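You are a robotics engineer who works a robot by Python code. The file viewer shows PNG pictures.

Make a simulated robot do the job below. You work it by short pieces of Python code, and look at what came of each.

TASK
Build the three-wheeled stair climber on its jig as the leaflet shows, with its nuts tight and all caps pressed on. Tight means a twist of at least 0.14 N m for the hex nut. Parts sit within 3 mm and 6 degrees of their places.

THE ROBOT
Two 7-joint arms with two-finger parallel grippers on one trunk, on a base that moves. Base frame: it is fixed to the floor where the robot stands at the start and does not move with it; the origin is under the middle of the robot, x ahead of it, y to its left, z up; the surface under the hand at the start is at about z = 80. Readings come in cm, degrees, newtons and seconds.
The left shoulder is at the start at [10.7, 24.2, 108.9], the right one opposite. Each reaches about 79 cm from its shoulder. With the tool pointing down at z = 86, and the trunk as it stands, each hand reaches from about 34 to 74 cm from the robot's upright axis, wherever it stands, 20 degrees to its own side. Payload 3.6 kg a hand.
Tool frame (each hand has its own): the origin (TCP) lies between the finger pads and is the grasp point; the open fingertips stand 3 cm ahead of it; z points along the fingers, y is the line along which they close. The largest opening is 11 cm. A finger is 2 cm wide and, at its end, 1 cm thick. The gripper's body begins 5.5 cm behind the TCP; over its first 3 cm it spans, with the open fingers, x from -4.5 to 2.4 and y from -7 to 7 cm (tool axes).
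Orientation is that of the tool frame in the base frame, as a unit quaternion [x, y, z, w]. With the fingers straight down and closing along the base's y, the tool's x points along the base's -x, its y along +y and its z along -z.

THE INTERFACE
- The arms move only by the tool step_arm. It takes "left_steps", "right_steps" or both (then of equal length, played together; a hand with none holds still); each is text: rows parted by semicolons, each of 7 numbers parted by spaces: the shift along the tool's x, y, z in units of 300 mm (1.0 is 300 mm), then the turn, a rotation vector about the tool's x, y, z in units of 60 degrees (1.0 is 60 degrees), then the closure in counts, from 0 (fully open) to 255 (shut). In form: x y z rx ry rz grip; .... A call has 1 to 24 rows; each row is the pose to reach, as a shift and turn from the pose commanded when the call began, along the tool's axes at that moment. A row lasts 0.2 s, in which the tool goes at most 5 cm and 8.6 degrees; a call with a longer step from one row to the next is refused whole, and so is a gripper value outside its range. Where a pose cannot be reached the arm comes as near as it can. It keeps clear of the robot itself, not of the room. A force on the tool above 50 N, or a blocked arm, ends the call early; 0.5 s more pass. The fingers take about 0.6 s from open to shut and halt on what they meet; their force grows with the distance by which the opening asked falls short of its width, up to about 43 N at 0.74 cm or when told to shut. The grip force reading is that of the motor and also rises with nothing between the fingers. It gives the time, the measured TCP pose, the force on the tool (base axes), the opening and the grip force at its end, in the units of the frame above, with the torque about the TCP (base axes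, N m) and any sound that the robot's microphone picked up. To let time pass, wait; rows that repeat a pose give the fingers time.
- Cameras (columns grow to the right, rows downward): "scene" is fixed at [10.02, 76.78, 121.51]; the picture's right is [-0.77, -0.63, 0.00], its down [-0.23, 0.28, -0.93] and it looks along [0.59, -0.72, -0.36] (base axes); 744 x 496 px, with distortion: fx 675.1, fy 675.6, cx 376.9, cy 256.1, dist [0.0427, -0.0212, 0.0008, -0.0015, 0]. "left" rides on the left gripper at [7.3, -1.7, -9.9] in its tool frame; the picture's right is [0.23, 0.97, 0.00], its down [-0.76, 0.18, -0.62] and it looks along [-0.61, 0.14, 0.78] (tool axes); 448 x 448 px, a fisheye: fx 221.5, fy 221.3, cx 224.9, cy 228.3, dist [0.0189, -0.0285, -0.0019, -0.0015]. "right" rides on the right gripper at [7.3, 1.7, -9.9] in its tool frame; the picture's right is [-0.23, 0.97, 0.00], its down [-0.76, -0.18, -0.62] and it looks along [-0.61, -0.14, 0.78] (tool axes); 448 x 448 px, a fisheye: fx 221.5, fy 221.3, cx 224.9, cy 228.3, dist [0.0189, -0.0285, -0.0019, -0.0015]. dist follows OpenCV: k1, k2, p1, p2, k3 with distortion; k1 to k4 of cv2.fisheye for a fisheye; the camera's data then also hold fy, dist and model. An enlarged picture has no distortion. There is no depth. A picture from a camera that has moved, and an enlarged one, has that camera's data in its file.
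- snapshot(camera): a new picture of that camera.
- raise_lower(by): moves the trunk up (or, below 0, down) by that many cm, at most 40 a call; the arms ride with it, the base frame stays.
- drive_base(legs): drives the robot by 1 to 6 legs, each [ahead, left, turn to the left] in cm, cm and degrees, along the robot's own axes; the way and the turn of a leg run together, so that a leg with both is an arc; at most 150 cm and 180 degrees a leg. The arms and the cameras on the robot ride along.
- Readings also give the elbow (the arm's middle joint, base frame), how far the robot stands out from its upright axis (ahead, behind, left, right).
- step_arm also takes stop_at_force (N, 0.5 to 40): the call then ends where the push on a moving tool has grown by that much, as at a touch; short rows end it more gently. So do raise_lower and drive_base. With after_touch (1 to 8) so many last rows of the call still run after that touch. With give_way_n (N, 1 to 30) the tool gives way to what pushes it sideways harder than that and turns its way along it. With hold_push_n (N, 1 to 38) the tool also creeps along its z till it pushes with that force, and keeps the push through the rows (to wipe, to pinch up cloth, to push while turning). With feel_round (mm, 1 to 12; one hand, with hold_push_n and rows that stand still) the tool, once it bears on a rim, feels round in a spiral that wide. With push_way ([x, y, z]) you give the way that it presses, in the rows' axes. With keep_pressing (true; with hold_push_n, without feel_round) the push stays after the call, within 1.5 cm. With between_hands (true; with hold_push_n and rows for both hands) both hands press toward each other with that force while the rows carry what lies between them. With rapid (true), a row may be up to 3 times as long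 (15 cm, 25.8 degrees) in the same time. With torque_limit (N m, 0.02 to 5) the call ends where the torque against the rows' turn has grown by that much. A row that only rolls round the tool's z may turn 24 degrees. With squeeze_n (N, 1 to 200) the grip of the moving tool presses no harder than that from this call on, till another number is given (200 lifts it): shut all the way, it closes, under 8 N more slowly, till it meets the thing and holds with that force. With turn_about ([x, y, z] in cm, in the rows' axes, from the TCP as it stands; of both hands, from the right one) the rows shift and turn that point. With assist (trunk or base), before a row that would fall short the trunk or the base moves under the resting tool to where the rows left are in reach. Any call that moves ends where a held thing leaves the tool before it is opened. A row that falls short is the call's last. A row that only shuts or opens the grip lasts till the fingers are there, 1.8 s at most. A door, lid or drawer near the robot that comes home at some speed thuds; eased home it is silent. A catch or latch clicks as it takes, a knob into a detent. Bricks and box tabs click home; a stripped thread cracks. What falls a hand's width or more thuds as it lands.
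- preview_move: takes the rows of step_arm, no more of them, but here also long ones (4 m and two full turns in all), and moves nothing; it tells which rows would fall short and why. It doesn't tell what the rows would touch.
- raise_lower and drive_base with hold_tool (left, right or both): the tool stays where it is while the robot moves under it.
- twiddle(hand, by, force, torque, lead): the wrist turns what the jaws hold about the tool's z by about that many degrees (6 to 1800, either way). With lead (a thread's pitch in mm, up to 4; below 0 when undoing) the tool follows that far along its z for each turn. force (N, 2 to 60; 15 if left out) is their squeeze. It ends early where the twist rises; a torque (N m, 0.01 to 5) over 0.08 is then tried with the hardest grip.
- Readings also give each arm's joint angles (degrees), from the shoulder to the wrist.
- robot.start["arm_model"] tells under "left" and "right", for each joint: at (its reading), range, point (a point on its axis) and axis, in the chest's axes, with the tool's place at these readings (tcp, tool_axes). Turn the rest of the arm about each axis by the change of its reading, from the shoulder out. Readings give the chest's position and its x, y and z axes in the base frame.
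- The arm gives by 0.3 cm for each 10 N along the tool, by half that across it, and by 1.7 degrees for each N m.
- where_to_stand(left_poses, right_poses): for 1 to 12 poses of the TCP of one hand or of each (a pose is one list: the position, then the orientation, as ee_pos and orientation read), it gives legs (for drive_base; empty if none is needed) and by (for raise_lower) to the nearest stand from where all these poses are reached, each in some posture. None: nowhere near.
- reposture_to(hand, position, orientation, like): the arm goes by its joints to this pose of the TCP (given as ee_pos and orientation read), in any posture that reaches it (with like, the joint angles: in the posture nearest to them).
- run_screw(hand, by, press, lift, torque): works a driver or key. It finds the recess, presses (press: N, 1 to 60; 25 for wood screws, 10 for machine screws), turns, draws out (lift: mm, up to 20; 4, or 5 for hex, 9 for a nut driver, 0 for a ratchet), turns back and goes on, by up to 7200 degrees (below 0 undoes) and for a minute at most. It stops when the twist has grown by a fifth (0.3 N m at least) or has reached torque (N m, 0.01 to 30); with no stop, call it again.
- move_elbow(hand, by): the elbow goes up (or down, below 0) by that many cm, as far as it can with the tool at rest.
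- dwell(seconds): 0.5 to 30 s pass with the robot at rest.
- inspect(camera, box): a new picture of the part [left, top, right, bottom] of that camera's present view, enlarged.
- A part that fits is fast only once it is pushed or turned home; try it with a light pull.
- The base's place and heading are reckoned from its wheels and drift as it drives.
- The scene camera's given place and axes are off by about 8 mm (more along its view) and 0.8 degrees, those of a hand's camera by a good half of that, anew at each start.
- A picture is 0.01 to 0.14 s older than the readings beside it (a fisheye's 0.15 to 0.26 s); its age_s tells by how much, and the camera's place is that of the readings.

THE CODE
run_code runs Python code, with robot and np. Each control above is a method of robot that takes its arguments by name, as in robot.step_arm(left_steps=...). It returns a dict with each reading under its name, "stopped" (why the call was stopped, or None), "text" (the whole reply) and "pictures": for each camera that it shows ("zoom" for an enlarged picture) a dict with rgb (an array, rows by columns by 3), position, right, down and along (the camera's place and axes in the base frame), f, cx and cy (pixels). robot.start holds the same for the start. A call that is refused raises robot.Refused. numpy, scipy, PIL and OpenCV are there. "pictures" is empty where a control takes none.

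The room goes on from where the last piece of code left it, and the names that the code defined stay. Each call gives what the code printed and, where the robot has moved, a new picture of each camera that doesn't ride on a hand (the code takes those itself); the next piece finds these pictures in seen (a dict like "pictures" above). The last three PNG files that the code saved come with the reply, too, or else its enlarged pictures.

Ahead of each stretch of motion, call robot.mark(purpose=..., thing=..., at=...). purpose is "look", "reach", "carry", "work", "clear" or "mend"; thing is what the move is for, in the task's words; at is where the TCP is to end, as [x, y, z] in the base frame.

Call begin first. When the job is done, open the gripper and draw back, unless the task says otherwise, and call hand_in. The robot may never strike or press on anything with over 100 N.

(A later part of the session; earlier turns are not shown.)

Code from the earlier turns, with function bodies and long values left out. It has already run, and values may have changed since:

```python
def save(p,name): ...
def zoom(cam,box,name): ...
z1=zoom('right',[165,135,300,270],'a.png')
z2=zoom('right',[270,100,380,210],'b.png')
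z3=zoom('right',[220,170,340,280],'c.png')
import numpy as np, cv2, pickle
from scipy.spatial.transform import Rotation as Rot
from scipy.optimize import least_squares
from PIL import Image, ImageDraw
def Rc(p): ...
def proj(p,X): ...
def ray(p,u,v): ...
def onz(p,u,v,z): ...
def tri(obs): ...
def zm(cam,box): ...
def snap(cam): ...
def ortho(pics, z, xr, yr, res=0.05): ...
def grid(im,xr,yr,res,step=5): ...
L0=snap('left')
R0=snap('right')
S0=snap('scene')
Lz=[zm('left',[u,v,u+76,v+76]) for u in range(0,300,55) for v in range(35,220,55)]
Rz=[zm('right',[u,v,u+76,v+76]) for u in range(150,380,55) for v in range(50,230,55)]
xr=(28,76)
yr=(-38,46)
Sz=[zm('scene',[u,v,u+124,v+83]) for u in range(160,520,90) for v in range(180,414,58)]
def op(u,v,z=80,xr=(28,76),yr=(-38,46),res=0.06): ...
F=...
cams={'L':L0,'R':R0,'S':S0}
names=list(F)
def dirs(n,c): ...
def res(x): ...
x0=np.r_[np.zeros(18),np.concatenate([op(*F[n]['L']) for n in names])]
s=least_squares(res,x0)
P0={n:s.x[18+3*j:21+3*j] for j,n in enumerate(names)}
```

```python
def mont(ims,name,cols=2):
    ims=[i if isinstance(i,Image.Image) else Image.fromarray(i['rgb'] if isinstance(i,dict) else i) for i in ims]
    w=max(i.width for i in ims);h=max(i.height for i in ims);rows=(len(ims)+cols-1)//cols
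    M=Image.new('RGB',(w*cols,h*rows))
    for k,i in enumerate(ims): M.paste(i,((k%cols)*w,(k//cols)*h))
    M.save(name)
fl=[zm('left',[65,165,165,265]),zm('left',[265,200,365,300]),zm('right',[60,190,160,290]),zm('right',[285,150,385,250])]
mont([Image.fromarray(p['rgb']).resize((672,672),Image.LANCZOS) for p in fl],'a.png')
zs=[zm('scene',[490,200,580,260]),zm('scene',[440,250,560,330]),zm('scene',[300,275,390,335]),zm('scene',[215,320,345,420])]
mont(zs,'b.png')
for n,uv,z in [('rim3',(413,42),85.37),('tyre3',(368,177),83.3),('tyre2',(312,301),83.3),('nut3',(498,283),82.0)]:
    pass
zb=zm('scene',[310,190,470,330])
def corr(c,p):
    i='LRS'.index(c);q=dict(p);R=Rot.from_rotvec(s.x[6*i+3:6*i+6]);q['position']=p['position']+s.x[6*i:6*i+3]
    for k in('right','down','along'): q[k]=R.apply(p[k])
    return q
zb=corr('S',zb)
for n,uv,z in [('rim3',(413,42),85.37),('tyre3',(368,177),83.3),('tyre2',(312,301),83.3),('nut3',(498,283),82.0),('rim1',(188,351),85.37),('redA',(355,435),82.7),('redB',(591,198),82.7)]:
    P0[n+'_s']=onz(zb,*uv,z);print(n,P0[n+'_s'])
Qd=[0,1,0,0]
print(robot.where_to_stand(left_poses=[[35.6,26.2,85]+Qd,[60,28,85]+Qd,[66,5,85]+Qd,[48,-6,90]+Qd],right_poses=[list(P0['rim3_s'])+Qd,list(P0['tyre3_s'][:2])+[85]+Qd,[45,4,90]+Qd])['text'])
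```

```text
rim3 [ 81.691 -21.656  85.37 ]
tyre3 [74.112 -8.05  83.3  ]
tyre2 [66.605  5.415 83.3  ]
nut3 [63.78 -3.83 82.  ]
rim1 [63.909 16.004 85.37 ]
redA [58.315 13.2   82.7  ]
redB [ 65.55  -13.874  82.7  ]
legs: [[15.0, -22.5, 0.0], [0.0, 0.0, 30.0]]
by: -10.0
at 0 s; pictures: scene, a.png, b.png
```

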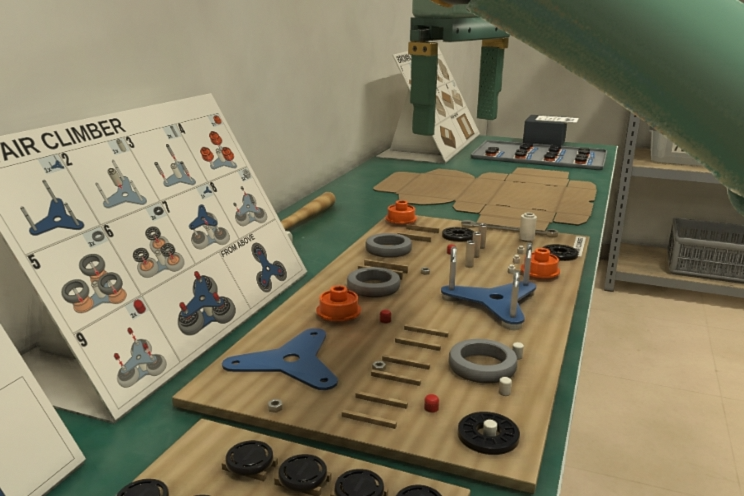

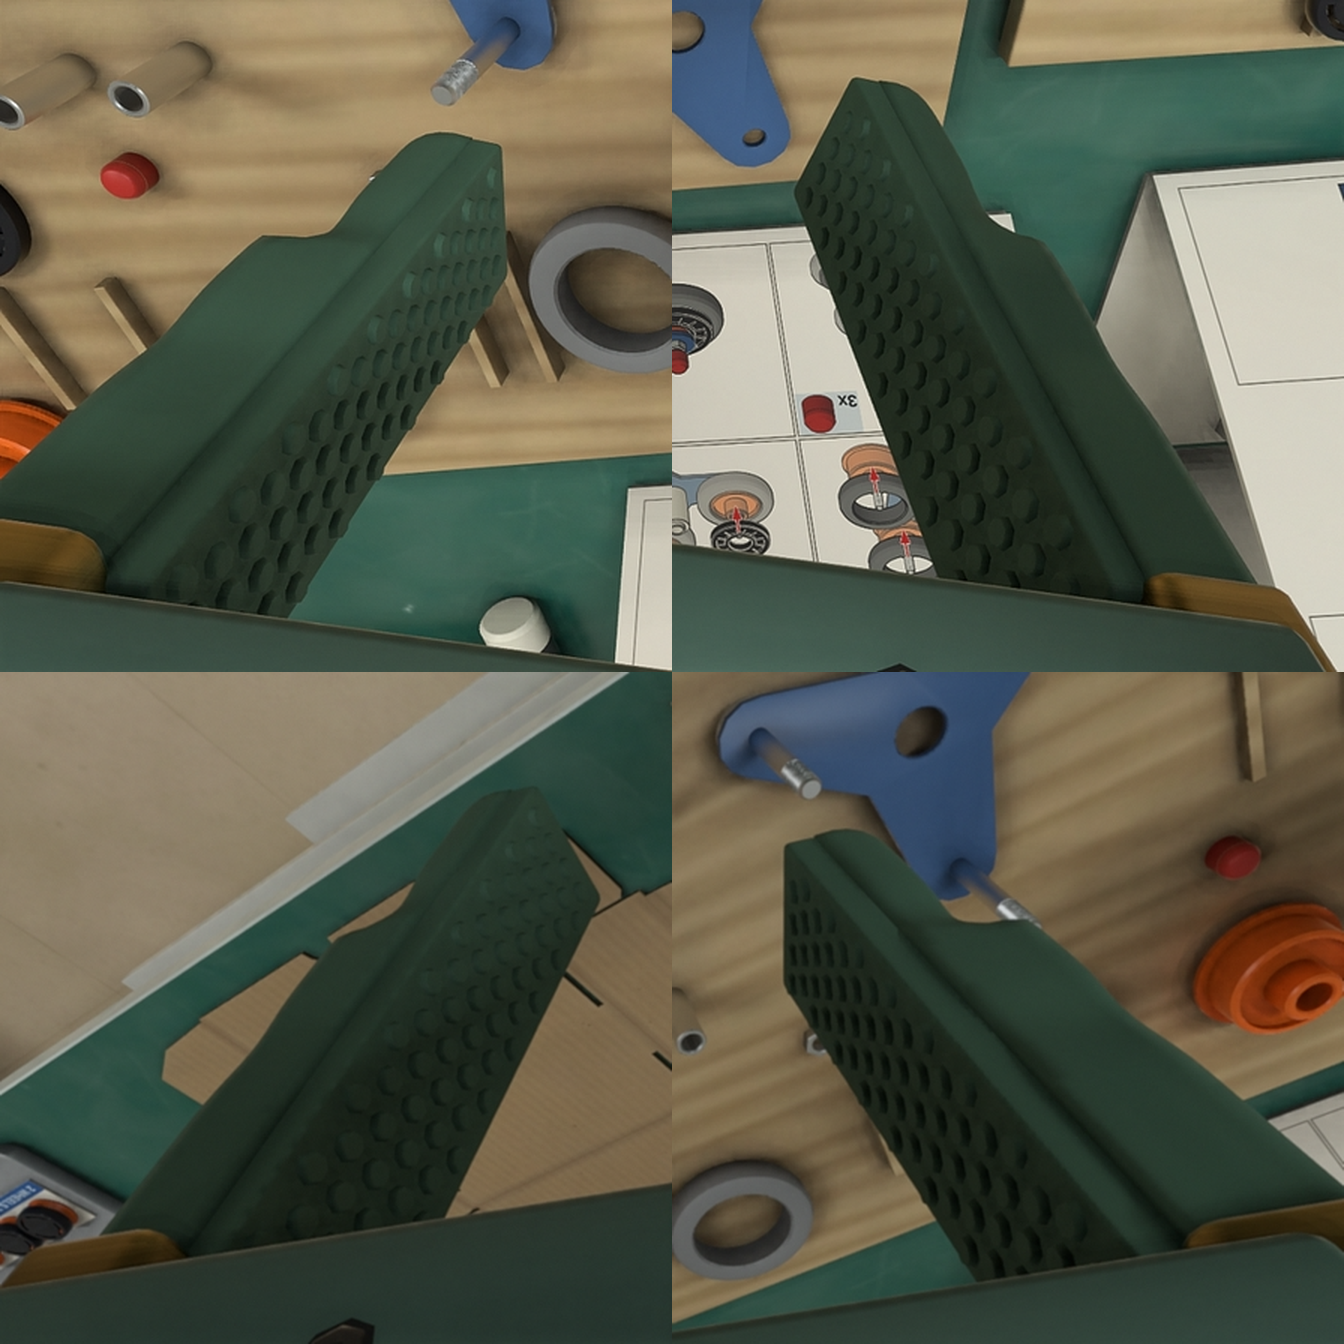

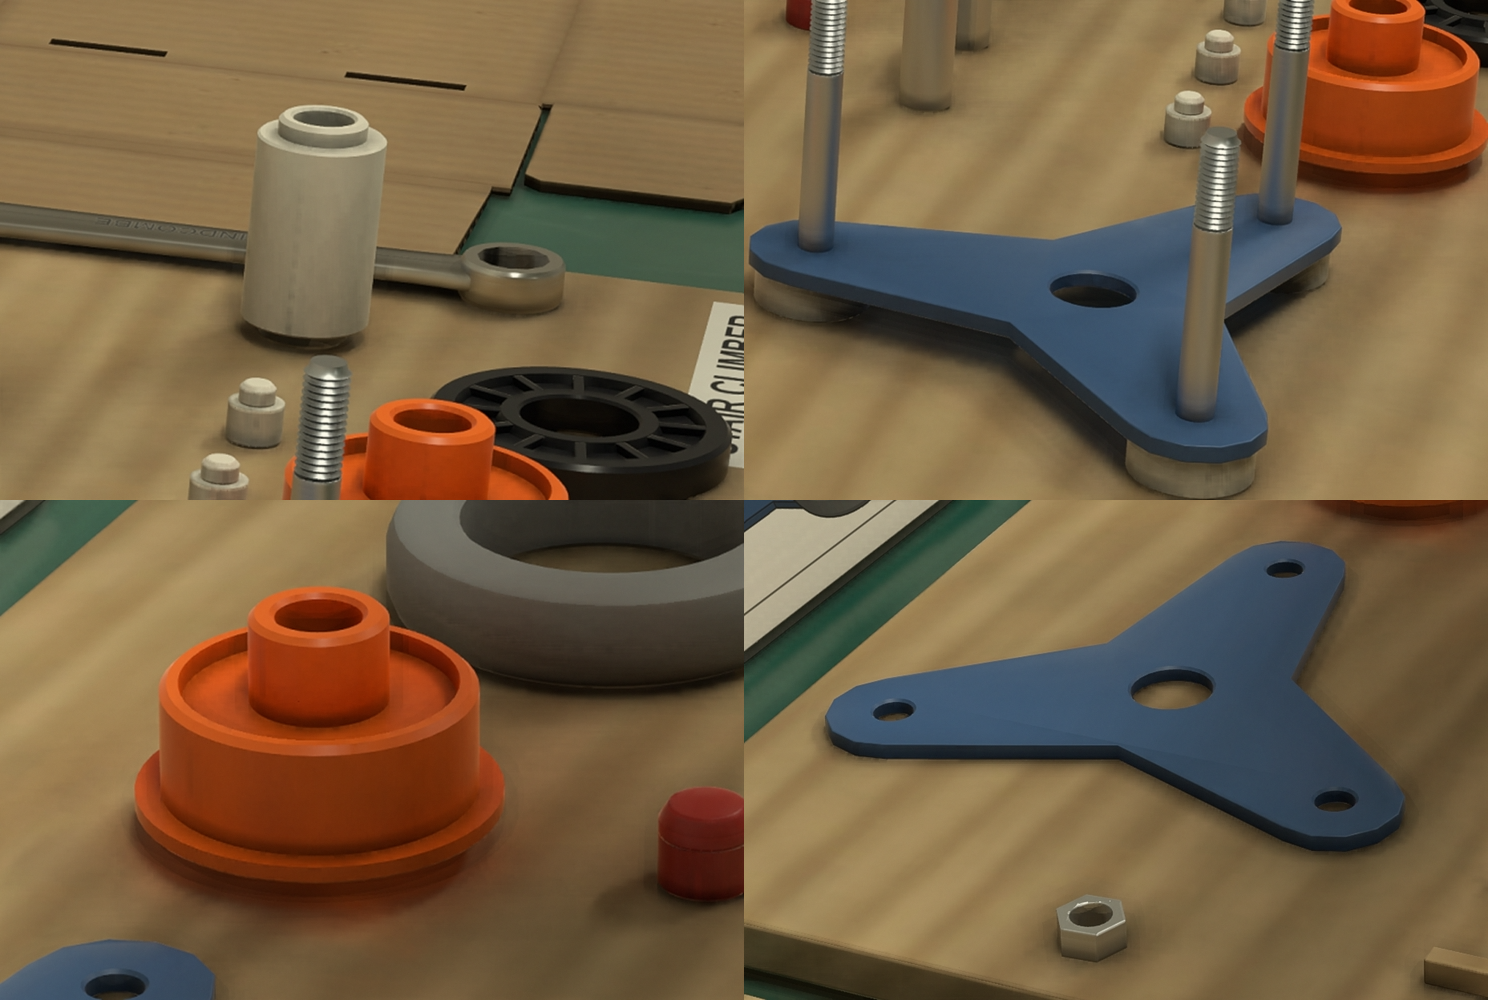

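```python
def Rdown(yaw):  # yaw: degrees, counter-clockwise seen from above
    return Rot.from_euler('z',yaw,degrees=True)*Rot.from_quat([0,1,0,0])
def pose(p,yaw): return [float(v) for v in p]+[float(v) for v in Rdown(yaw).as_quat()]
for yaw in (0,-30,17):
    print(yaw,robot.where_to_stand(right_poses=[pose([81.7,-21.7,86],yaw),pose([81.7,-21.7,92],yaw)])['text'])
print(robot.where_to_stand(right_poses=[pose([74.1,-8,85],0),pose([74.1,-8,90],0)])['text'])
print(robot.where_to_stand(left_poses=[pose([35.6,26.2,84.5],0)])['text'])
def rowfor(p0,R0_,p,R,g):
    d=R0_.inv().apply(np.array(p,float)-p0)/30.;w=(R0_.inv()*R).as_rotvec()/np.radians(60)
    return ' '.join('%.5f'%v for v in np.r_[d,w])+' %d'%g
st=robot.start
pr=np.array(st['right_ee_pos']);Rr=Rot.from_quat(st['right_orientation'])
for t in ([81.7,-21.7,87],[74.1,-8,85],[68.8,-21.3,84.5]):
    print(t,robot.preview_move(right_steps=rowfor(pr,Rr,t,Rdown(0),0))['text'])
```

```text
0 legs: [[15.0, -7.5, 0.0], [0.0, 0.0, 30.0]]
by: 0.0
-30 legs: [[15.0, -7.5, 0.0], [0.0, 0.0, 30.0]]
by: 0.0
17 legs: [[15.0, -7.5, 0.0], [0.0, 0.0, 30.0]]
by: 0.0
legs: [[7.5, 0.0, 0.0], [0.0, 0.0, 15.0]]
by: -10.0
legs: []
by: 0.0
[81.7, -21.7, 87] right hand would fall short: row 1 (row 1: joint 7 at its end (1 is at the shoulder); short by 26.1 cm and 0.0 degrees; no clear posture reaches the last pose from here; it does with the base 10.0 cm ahead and 0.0 to the left and the trunk moved by -15.0; with assist the robot looks for a place from which the rows are in reach)
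[74.1, -8, 85] right hand would fall short: row 1 (row 1: joint 7 at its end (1 is at the shoulder); short by 11.0 cm and 0.0 degrees; the last pose is in reach with the trunk moved by -15.0 cm; with assist the robot looks for a place from which the rows are in reach)
[68.8, -21.3, 84.5] right hand would fall short: row 1 (row 1: joint 7 at its end (1 is at the shoulder); short by 5.8 cm and 0.0 degrees; another posture of the arm reaches the last pose; with assist the robot looks for a place from which the rows are in reach)
at 0 s; pictures: scene
```

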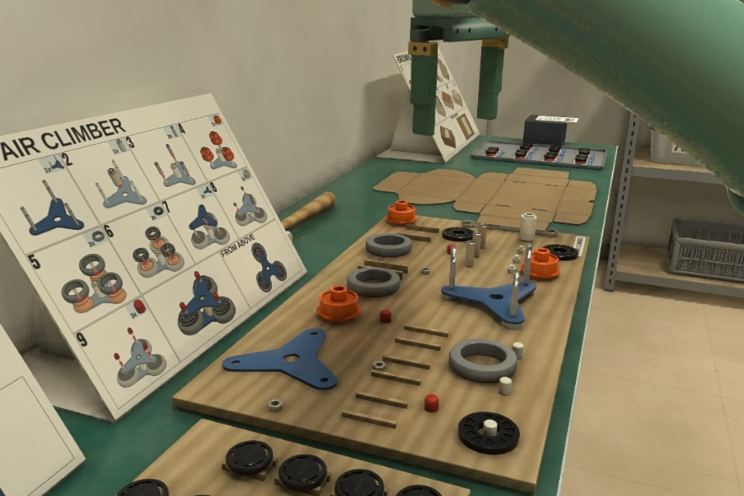

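```python
AM=robot.start['arm_model']
def fk_chest(h,q):
    m=AM[h];R=np.eye(3);t=np.zeros(3);axs=[];pts=[]
    for i in range(7):
        a=np.array(m['axis'][i]);a=a/np.linalg.norm(a);p=np.array(m['point'][i])
        axs.append(R@a);pts.append(R@p+t)
        Ri=Rot.from_rotvec(a*np.radians(q[i]-m['at'][i])).as_matrix()
        t=R@(p-Ri@p)+t;R=R@Ri
    return R@np.array(m['tcp'])+t,R@np.array(m['tool_axes']).T,np.array(axs),np.array(pts)
CH=(np.array(st['chest position'])-np.array([0.05,-0.11,0]),np.array(st['chest axes']).T)
def chest_at(x,y,hd):
    Rz=Rot.from_euler('z',hd,degrees=True).as_matrix();return Rz@CH[0]+np.array([x,y,0]),Rz@CH[1]
def fk(h,q,ch):
    p,R,ax,pt=fk_chest(h,q);return ch[1]@p+ch[0],ch[1]@R,ax@ch[1].T,pt@ch[1].T+ch[0]
def ik(h,p,R,ch,q0,it=80):
    q=np.array(q0,float);rg=np.array(AM[h]['range']);Rm=R.as_matrix()
    for _ in range(it):
        pp,RR,ax,pt=fk(h,q,ch)
        e=np.r_[(np.array(p)-pp)/20,Rot.from_matrix(Rm@RR.T).as_rotvec()]
        if np.linalg.norm(e)<1e-4:break
        J=np.vstack([np.cross(ax,pp-pt).T/20,ax.T])
        dq=J.T@np.linalg.solve(J@J.T+1e-3*np.eye(6),e)
        dq*=min(1,0.3/np.abs(dq).max())
        q=np.clip(q+np.degrees(dq),rg[:,0],rg[:,1])
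    return q,np.linalg.norm(e)*20,pt[3]
ch0=chest_at(0.05,-0.11,0)
for h in('left','right'): print(fk(h,st[h+'_joint angles'],ch0)[0],st[h+'_ee_pos'])
for p,uv in((L0,(258,35)),(L0,(155,22)),(L0,(210,36)),(R0,(200,46)),(R0,(300,32)),(R0,(250,47))):
    print([onz(p,*uv,z) for z in(5,20)])
e1=np.array([0.955,0.297]);e2=np.array([-0.297,0.955])
TR={'hub':(58.6,-27.3,87),'sl1':(59.9,-10.3,87),'rim2':(50,-14.6,86),'rim3':(81.7,-21.7,86),'rim3up':(81.7,-21.7,94),'tyre3':(74.1,-8,85),'blk2':(51.3,-24.6,84.5),'A':(55.5,1.7,88),'B':(48.3,-6.6,88),'C':(44.9,3.8,88),'Cup':(44.9,3.8,98)}
TL={'rim1':(64,16,86),'tyre1':(42.5,15.4,85),'tyre2':(66.6,5.4,85),'blk1':(35.6,26.2,84.5),'tp':(60.3,28.3,84.5),'nut1':(54.6,36.2,84.5),'A':(55.5,1.7,88),'B':(48.3,-6.6,88),'C':(44.9,3.8,88),'Cup':(44.9,3.8,98)}
xy=5*e1-15*e2;print(xy);ch=chest_at(*xy,17.3)
for h,T in(('right',TR),('left',TL)):
    for n,p in T.items():
        for yaw in (17.3,):
            q,e,el=ik(h,p,Rdown(yaw),ch,st[h+'_joint angles']);print(h,n,yaw,q.round(0),round(e,2),el.round(0))
```

```text
[ 47.612  15.687 111.022] [47.51, 15.75, 110.94]
[ 40.809 -19.523 115.072] [40.88, -19.38, 114.98]
[array([12.488, 23.39 ,  5.   ]), array([16.09 , 22.167, 20.   ])]
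[array([ 13.068, -27.394,   5.   ]), array([ 16.595, -22.04 ,  20.   ])]
[array([18.811,  1.581,  5.   ]), array([21.594,  3.183, 20.   ])]
[array([ 12.298, -25.382,   5.   ]), array([ 14.938, -24.421,  20.   ])]
[array([11.651, 26.101,  5.   ]), array([14.373, 20.617, 20.   ])]
[array([18.381, -1.65 ,  5.   ]), array([20.26 , -3.661, 20.   ])]
[  9.23 -12.84]
right hub 17.3 [ 107.   67. -100.  126. -124.  101. -152.] 0.0 [ 49. -54. 109.]
right sl1 17.3 [ 105.   34.  -97.  107. -122.  101. -138.] 0.0 [ 57. -39. 109.]
right rim2 17.3 [ 103.   41.  -98.  132. -128.  102. -121.] 0.0 [ 56. -43. 108.]
right rim3 17.3 [ 114.   28. -123.   53.  -90.   87. -172.] 5.07 [ 58. -36. 112.]
right rim3up 17.3 [ 122.   27. -125.   53.  -90.   96. -172.] 6.72 [ 57. -36. 116.]
right tyre3 17.3 [ 103.   21.  -98.   65. -118.   98. -166.] 0.0 [ 58. -32. 108.]
right blk2 17.3 [ 102.   63. -100.  139. -131.   99. -134.] 0.0 [ 50. -53. 108.]
right A 17.3 [ 106.   12.  -96.   95. -120.  102. -129.] 0.0 [ 57. -27. 110.]
right B 17.3 [ 106.   25.  -95.  123. -123.  103. -114.] 0.0 [ 58. -34. 110.]
right C 17.3 [ 106.    4.  -95.  106. -122.  102. -110.] 0.0 [ 56. -23. 110.]
right Cup 17.3 [ 117.    4.  -87.  104. -112.  110. -116.] 0.0 [ 56. -23. 116.]
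left rim1 17.3 [ 103.   20.  -95.   72.  122. -101.   84.] 0.0 [ 39.  30. 108.]
left tyre1 17.3 [ 108.   46. -105.  130.  113.  -95.  112.] 0.0 [ 29.  40. 110.]
left tyre2 17.3 [ 102.    2.  -97.   59.  122. -100.   87.] 0.0 [ 43.  21. 107.]
left blk1 17.3 [ 106.   75. -105.  138.  110.  -97.   93.] 0.0 [ 14.  45. 109.]
left tp 17.3 [  99.   37.  -93.   77.  119. -101.   72.] 0.0 [ 33.  37. 107.]
left nut1 17.3 [  99.   51.  -92.   84.  118. -101.   65.] 0.0 [ 26.  41. 107.]
left A 17.3 [ 111.   12. -101.   95.  124.  -95.  111.] 0.0 [ 41.  26. 112.]
left B 17.3 [ 115.    2. -104.  105.  124.  -88.  127.] 0.0 [ 42.  21. 114.]
left C 17.3 [ 115.   22. -104.  122.  120.  -91.  125.] 0.0 [ 38.  31. 114.]
left Cup 17.3 [129.  23. -99. 120. 139. -96. 123.] 0.0 [ 35.  31. 121.]
at 0 s; pictures: none, as the robot has not moved
```

```python
print(robot.start['text'][:300])
def mount_from(p,r,h):
    R=Rot.from_quat(r[h+'_orientation']);t=R.inv().apply(p['position']-np.array(r[h+'_ee_pos']))
    return t,Rc(p)@R.as_matrix()
for h,p in(('left',L0),('right',R0)): print(*mount_from(p,st,h),sep='\n')
print(st['left_ee_pos'],st['left_orientation'],st['right_orientation'],st['left_opening'])
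def nomR(sg):
    al=np.array([-0.6062,-0.1408*sg,0.7828]);ri=np.array([-0.2268*sg,0.9739,0]);ri-=al*(ri@al)/(al@al);al/=np.linalg.norm(al);ri/=np.linalg.norm(ri)
    return np.array([ri,np.cross(al,ri),al])
NOM={'left':(np.array([7.3,-1.7,-9.9]),nomR(-1)),'right':(np.array([7.3,1.7,-9.9]),nomR(1))}
print(NOM)
def intool(p,M):
    q=dict(p);q['position']=M[0];q['right'],q['down'],q['along']=M[1];return q
def planeview(pics,O,ex,ey,w,h,res):
    U,V=np.meshgrid(np.arange(w)*res,np.arange(h)*res)
    P=np.array(O)+U.reshape(-1,1)*np.array(ex)+V.reshape(-1,1)*np.array(ey)
    out=np.zeros((h,w,3),np.uint8);best=np.full((h,w),-1.)
    for p in pics:
        uv=proj(p,P).astype(np.float32);u=uv[:,0].reshape(h,w);v=uv[:,1].reshape(h,w)
        H,W=p['rgb'].shape[:2];m=np.minimum(np.minimum(u,W-1-u),np.minimum(v,H-1-v))
        sc=np.where(m>0,p['f']+m,-2);im=cv2.remap(p['rgb'],u,v,cv2.INTER_CUBIC);k=sc>best;out[k]=im[k];best[k]=sc[k]
    return out
def zoomat(cam,base,X,half=38):
    u,v=proj(base,X)[0];H,W=base['rgb'].shape[:2]
    hx=half*W/H
    u=min(max(u,hx),W-hx);v=min(max(v,half),H-half)
    return zm(cam,[u-hx,v-half,u+hx,v+half])
FP={}
ims=[]
for h,b in(('left',L0),('right',R0)):
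    for sg in(-1,1):
        pics=[zoomat(h,intool(b,NOM[h]),[0,5.5*sg,z]) for z in(2,0,-2)]
        FP[h,sg,11.0]=pics
        im=planeview([intool(p,NOM[h]) for p in pics],[-2,5.5*sg,-4],[1,0,0],[0,0,1],400,800,0.01)
        im=np.clip(im.astype(float)*2.2,0,255).astype(np.uint8)
        I=Image.fromarray(im);d=ImageDraw.Draw(I,'RGBA')
        for x in(100,200,300):d.line([(x,0),(x,800)],fill=(255,0,0,90))
        for z in range(100,800,100):d.line([(0,z),(400,z)],fill=(255,0,0,90))
        ims.append(I)
mont(ims,'a.png',4)
```

```text
time_s: 0.0
left_ee_pos: [47.51, 15.75, 110.94]
left_orientation: [-0.001, 1.0, 0.0, -0.001]
left_force: [-0.8, -0.5, 0.2]
left_torque: [0.0, 0.02, 0.01]
left_opening: 11.0
left_grip_force: 0.0
left_joint angles: [140.3, 35.6, -98.7, 99.3, 162.6, -121.2, 105.2]
left_elbow: [32.69, 40.0, 124.37]
righ
[ 7.233 -1.786 -9.876]
[[ 0.226  0.974  0.002]
 [-0.761  0.178 -0.623]
 [-0.607  0.14   0.782]]
[ 7.49  1.67 -9.85]
[[-0.226  0.974  0.   ]
 [-0.762 -0.176 -0.623]
 [-0.607 -0.141  0.782]]
[47.51, 15.75, 110.94] [-0.001, 1.0, 0.0, -0.001] [0.0, 1.0, 0.0, 0.0] 11.0
{'left': (array([ 7.3, -1.7, -9.9]), array([[ 0.227,  0.974,  0.   ],
       [-0.762,  0.178, -0.622],
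       [-0.606,  0.141,  0.783]])), 'right': (array([ 7.3,  1.7, -9.9]), array([[-0.227,  0.974, -0.   ],
       [-0.762, -0.178, -0.622],
       [-0.606, -0.141,  0.783]]))}
at 0 s; pictures: a.png
```

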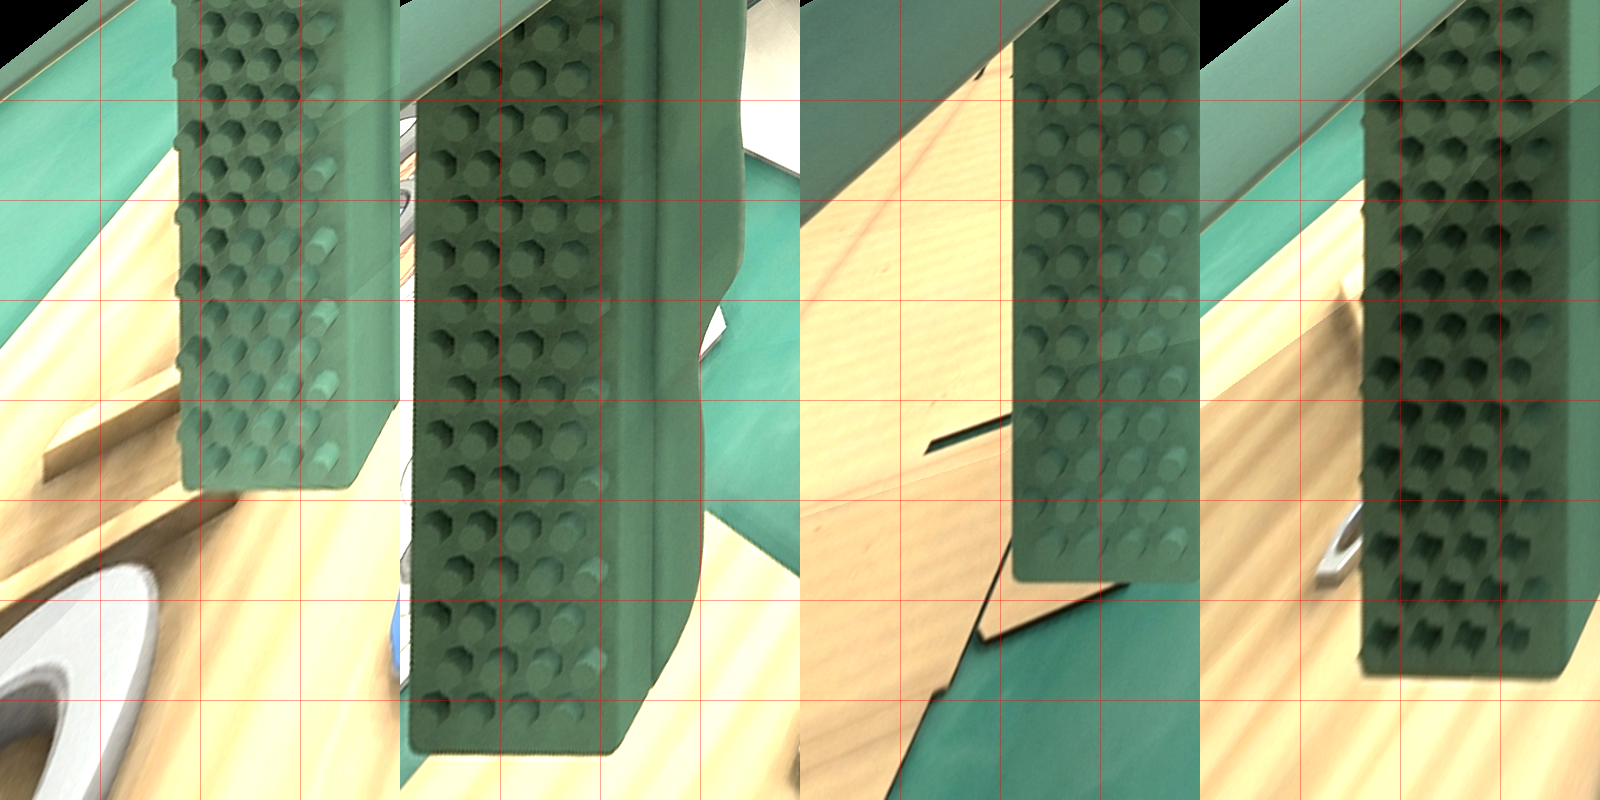

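```python
FE={('left',-1):dict(far=[(177,0),(182,480)],tip=[(190,490),(345,489)]),
('left',1):dict(far=[(16,110),(9,745)],tip=[(20,753),(210,756)]),
('right',-1):dict(far=[(214,50),(212,570)],tip=[(220,582),(395,582)]),
('right',1):dict(far=[(165,100),(162,665)],tip=[(170,676),(355,680)])}
def Mof(h,x): return (NOM[h][0]+x[:3],NOM[h][1]@Rot.from_rotvec(x[3:6]).as_matrix().T)
def camdir(M,P):
    d=M[1]@(np.array(P)-M[0]);return d/np.linalg.norm(d)
def hit(M,dc,y):
    d=M[1].T@dc;return M[0]+d*(y-M[0][1])/d[1]
MX={}
for h in('left','right'):
    def rs(x):
        M=Mof(h,x);r=list(x[:3]/0.5)+list(x[3:]/np.radians(0.5))
        for sg in(-1,1):
            for k in('far','tip'):
                for u,v in FE[h,sg][k]:
                    X=hit(M,camdir(NOM[h],[-2+u*.01,5.5*sg,-4+v*.01]),5.56*sg)
                    r.append((X[0]+1)/0.02 if k=='far' else (X[2]-3)/0.03)
        return np.array(r)
    o=least_squares(rs,np.zeros(6));MX[h]=o.x;print(h,o.x[:3],np.degrees(o.x[3:]),o.fun)
def fingerviews(MM,op_=11.0,yy=0.0,name='a.png'):
    ims=[]
    for h in('left','right'):
        for sg in(-1,1):
            if (h,sg,op_) not in FP: continue
            im=planeview([intool(p,MM[h]) for p in FP[h,sg,op_]],[-2,(op_/2+yy)*sg,-4],[1,0,0],[0,0,1],400,800,0.01)
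            im=np.clip(im.astype(float)*2.2,0,255).astype(np.uint8)
            I=Image.fromarray(im);d=ImageDraw.Draw(I,'RGBA')
            for x in(100,200,300):d.line([(x,0),(x,800)],fill=(255,0,0,90))
            for z in range(100,800,100):d.line([(0,z),(400,z)],fill=(255,0,0,90))
            ims.append(I)
    mont(ims,name,4)
fingerviews({h:Mof(h,MX[h]) for h in MX},yy=0.06)
```

```text
left [0.295 0.477 0.366] [-0.373  0.155  0.182] [ 0.59   0.955  0.732 -0.746  0.309  0.365 -0.048 -0.011 -0.037 -0.044  0.037 -0.001 -0.189  0.226]
right [-0.935  0.226  0.707] [-0.07   0.189  0.268] [-1.87   0.451  1.414 -0.14   0.378  0.536  0.204 -0.266 -0.213  0.048  0.012  0.126 -0.035  0.115]
at 0 s; pictures: a.png
```

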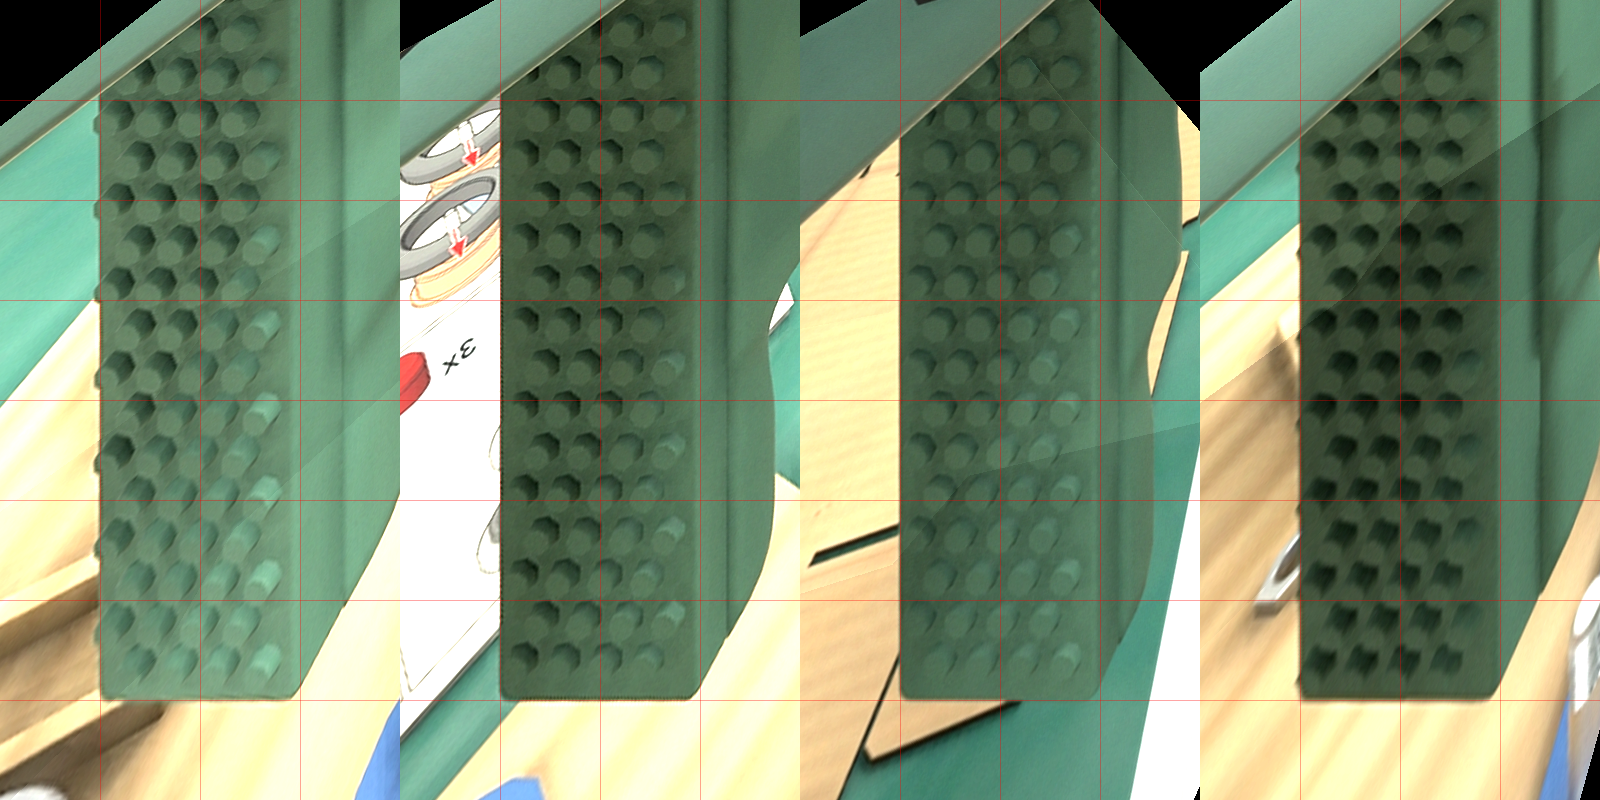

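```python
for a in(5,6.5):
    xy=a*e1-16*e2;print(xy);ch=chest_at(*xy,17.3)
    for n in('rim3','rim3up','tyre3','rim2','C','B'):
        for yaw in(-20,):
            q,e,el=ik('right',TR[n],Rdown(yaw),ch,st['right_joint angles']);print(n,yaw,q.round(0),round(e,2),el.round(0))
    for n in('tp','nut1','tyre2','tyre1'):
        q,e,el=ik('left',TL[n],Rdown(17),ch,st['left_joint angles']);print(n,q.round(0),round(e,2),el.round(0))
```

```text
[  9.527 -13.795]
rim3 -20 [ 103.   30.  -96.   53. -118.  101. -151.] 0.0 [ 58. -38. 108.]
rim3up -20 [ 112.   30.  -98.   53. -118.  110. -156.] 0.0 [ 58. -38. 112.]
tyre3 -20 [ 101.   19.  -94.   64. -122.  101. -129.] 0.0 [ 58. -32. 107.]
rim2 -20 [ 100.   39.  -94.  131. -130.  105.  -84.] 0.0 [ 57. -43. 107.]
C -20 [ 103.    2.  -92.  104. -126.  107.  -75.] 0.0 [ 56. -23. 108.]
B -20 [ 102.   23.  -92.  121. -127.  107.  -78.] 0.0 [ 58. -34. 108.]
tp [  99.   38.  -92.   77.  119. -101.   71.] 0.0 [ 33.  36. 107.]
nut1 [  99.   52.  -92.   84.  118. -101.   63.] 0.0 [ 26.  41. 107.]
tyre2 [ 102.    4.  -97.   61.  122. -100.   87.] 0.0 [ 43.  21. 107.]
tyre1 [ 107.   48. -104.  130.  113.  -95.  111.] 0.0 [ 28.  40. 110.]
[ 10.959 -13.349]
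rim3 -20 [ 103.   34.  -96.   61. -119.  101. -147.] 0.0 [ 59. -39. 108.]
rim3up -20 [ 112.   34.  -98.   61. -118.  110. -152.] 0.0 [ 59. -39. 112.]
tyre3 -20 [ 101.   22.  -94.   70. -122.  101. -126.] 0.0 [ 60. -33. 107.]
rim2 -20 [ 100.   39.  -94.  134. -131.  106.  -81.] 0.0 [ 58. -42. 107.]
C -20 [ 103.    2.  -92.  107. -126.  107.  -72.] 0.0 [ 58. -22. 108.]
B -20 [ 102.   23.  -92.  124. -127.  107.  -75.] 0.0 [ 60. -33. 108.]
tp [ 100.   40.  -93.   82.  119. -101.   73.] 0.0 [ 33.  38. 107.]
nut1 [  99.   54.  -93.   88.  118. -100.   65.] 0.0 [ 26.  42. 107.]
tyre2 [103.   6. -97.  66. 122. -99.  90.] 0.0 [ 44.  23. 108.]
tyre1 [ 108.   49. -105.  134.  112.  -95.  113.] 0.0 [ 29.  40. 110.]
at 0 s; pictures: none, as the robot has not moved
```

```python
th=np.radians(17.3);D=np.array([10.0,-12.3]);c,s_=np.cos(th/2),np.sin(th/2)
leg=np.array([c*D[0]+s_*D[1],-s_*D[0]+c*D[1]])/np.sinc(th/2/np.pi)
robot.mark(purpose='reach',thing='hub and the other parts on the board',at=[54.7,-18.7,115])
r=robot.drive_base(legs=[[float(leg[0]),float(leg[1]),17.3]])
print(r['text'])
L1=snap('left');R1=snap('right')
for h,p in(('left',L1),('right',R1)): print(*mount_from(p,r,h),sep='\n')
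mont([Image.fromarray(p['rgb']).resize((800,800),Image.LANCZOS) for p in(L1,R1)],'a.png')
```

```text
time_s: 1.9
left_ee_pos: [50.85, 17.09, 111.06]
left_orientation: [-0.153, 0.988, 0.0, 0.0]
left_force: [0.1, -0.1, -0.5]
left_torque: [-0.01, -0.05, -0.03]
left_opening: 11.0
left_grip_force: 0.2
left_joint angles: [140.3, 35.5, -98.7, 99.1, 162.7, -121.2, 105.2]
left_elbow: [29.59, 35.67, 124.54]
right_ee_pos: [54.98, -18.47, 115.13]
right_orientation: [-0.153, 0.988, 0.001, 0.0]
right_force: [-0.9, -0.2, 0.4]
right_torque: [0.0, -0.03, -0.02]
right_opening: 11.0
right_grip_force: 0.1
right_joint angles: [142.5, 45.0, -88.2, 109.5, -104.7, 136.3, -160.8]
right_elbow: [51.19, -45.48, 124.03]
trunk travel left (down, up): [-20.7, 55.6]
robot x, y, heading: [10.07, -12.39, 17.5]
stands out: [53.1, 30.4, 46.7, 50.5]
chest position: [18.56, -9.5, 109.33]
chest axes: [[0.925, 0.2921, -0.2429], [-0.3012, 0.9536, -0.0003], [0.2315, 0.0734, 0.9701]]
[ 7.249 -1.718 -9.84 ]
[[ 0.227  0.974  0.001]
 [-0.762  0.179 -0.622]
 [-0.606  0.14   0.783]]
[ 7.411  1.847 -9.709]
[[-0.227  0.974  0.002]
 [-0.763 -0.176 -0.622]
 [-0.606 -0.143  0.783]]
at 2 s; pictures: scene, a.png
```

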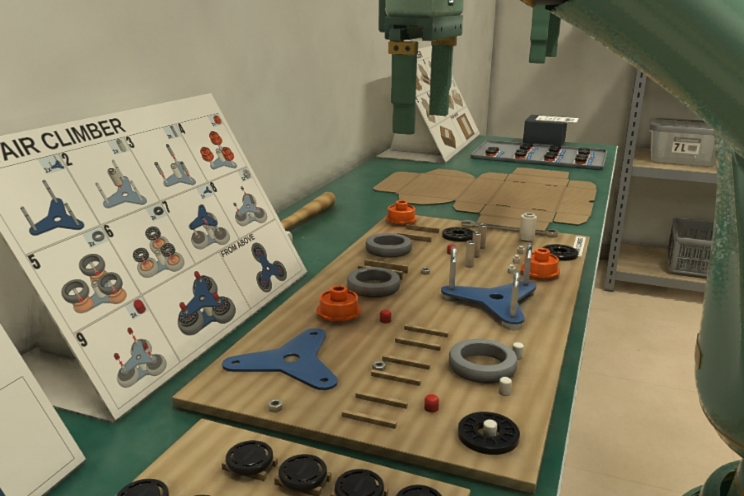

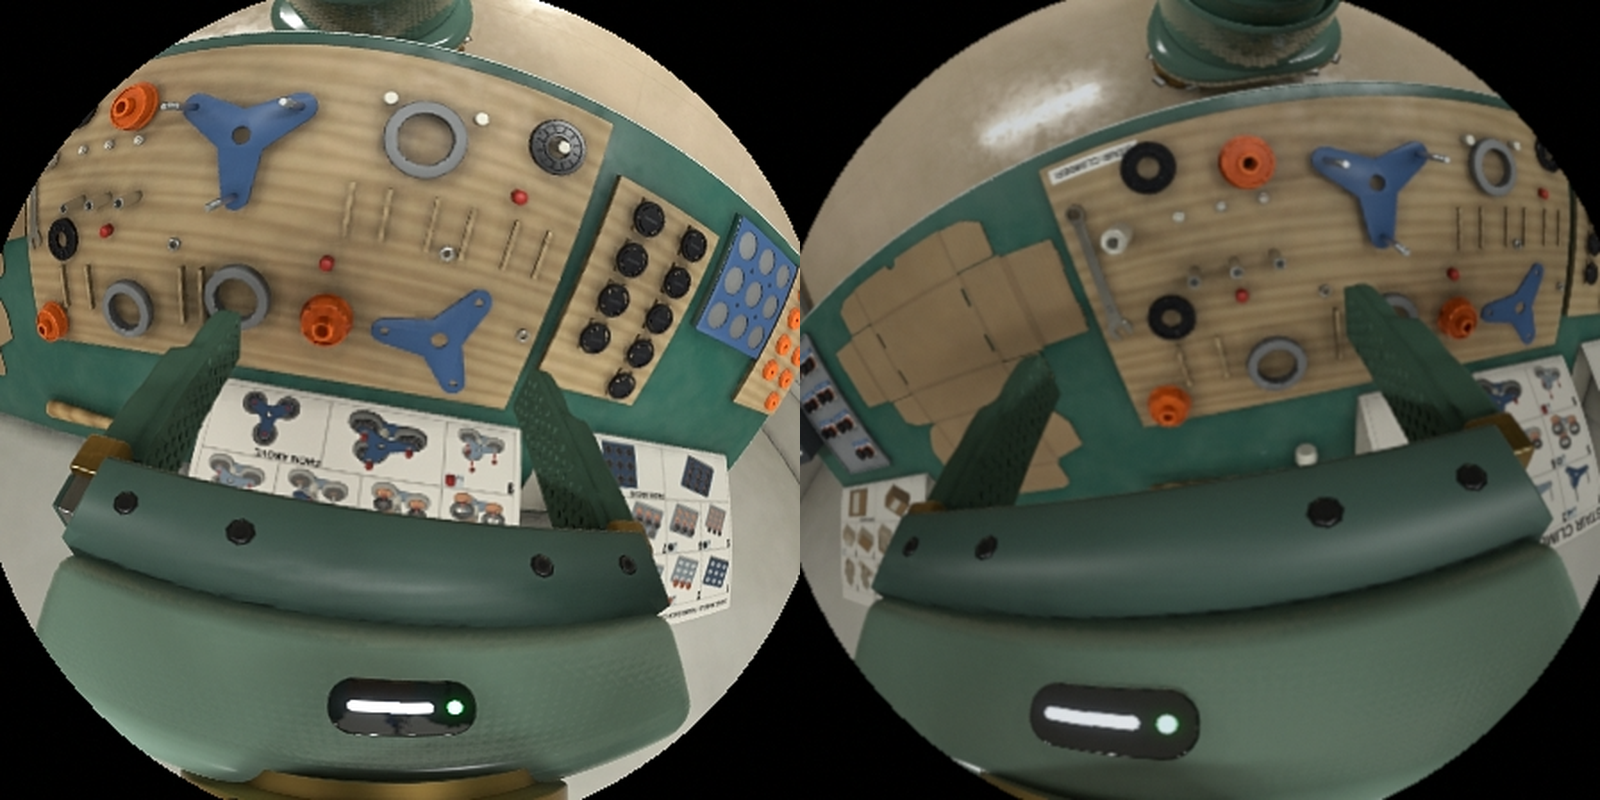

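```python
print(np.linalg.norm(L0['position']-R0['position']),np.linalg.norm(L1['position']-R1['position']),L1['position'],R1['position'])
print(Rc(L0)@Rc(R0).T-Rc(L1)@Rc(R1).T)
def toolpose(h,p):
    Rt=Rc(p).T@NOM[h][1]   # tool axes in base
    return np.array(p['position'])-Rt@NOM[h][0],Rt
def cal(h,p,x=None):
    if h=='scene':
        x=MX['scene'] if x is None else x
        q=dict(p);R=Rot.from_rotvec(x[3:6]);q['position']=np.array(p['position'])+x[:3]
        for k in('right','down','along'): q[k]=R.apply(p[k])
        return q
    t,Rt=toolpose(h,p);M=Mof(h,MX[h] if x is None else x)
    q=dict(p);q['position']=t+Rt@M[0];q['right'],q['down'],q['along']=M[1]@Rt.T;return q
MX['scene']=s.x[12:18].copy()
for h,p in(('left',L0),('right',R0),('left',L1),('right',R1)): 
    t,Rt=toolpose(h,p);print(t,Rot.from_matrix(Rt).as_quat())
Lz1=[zm('left',[u,v,u+76,v+76]) for u in range(0,300,50) for v in range(15,200,50)]
Rz1=[zm('right',[u,v,u+76,v+76]) for u in range(125,380,49) for v in range(45,230,50)]
xr=(30,88);yr=(-36,42)
grid(ortho([cal('left',p) for p in Lz1+[L1]],81.3,xr,yr,0.06),xr,yr,0.06).save('a.png')
grid(ortho([cal('right',p) for p in Rz1+[R1]],81.3,xr,yr,0.06),xr,yr,0.06).save('b.png')
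```

```text
32.65124346789874 32.59917943752572 [ 44.46  13.26 120.9 ] [ 47.36 -18.97 124.84]
[[ 0.     0.001 -0.001]
 [-0.001  0.     0.001]
 [ 0.    -0.001 -0.   ]]
[ 47.593  15.651 110.925] [-0.001  1.    -0.    -0.   ]
[ 40.697 -19.41  114.935] [-0.  1. -0.  0.]
[ 50.903  17.081 110.997] [-0.153  0.988 -0.001 -0.   ]
[ 54.831 -18.386 114.939] [-0.153  0.988 -0.    -0.   ]
at 2 s; pictures: a.png, b.png
```

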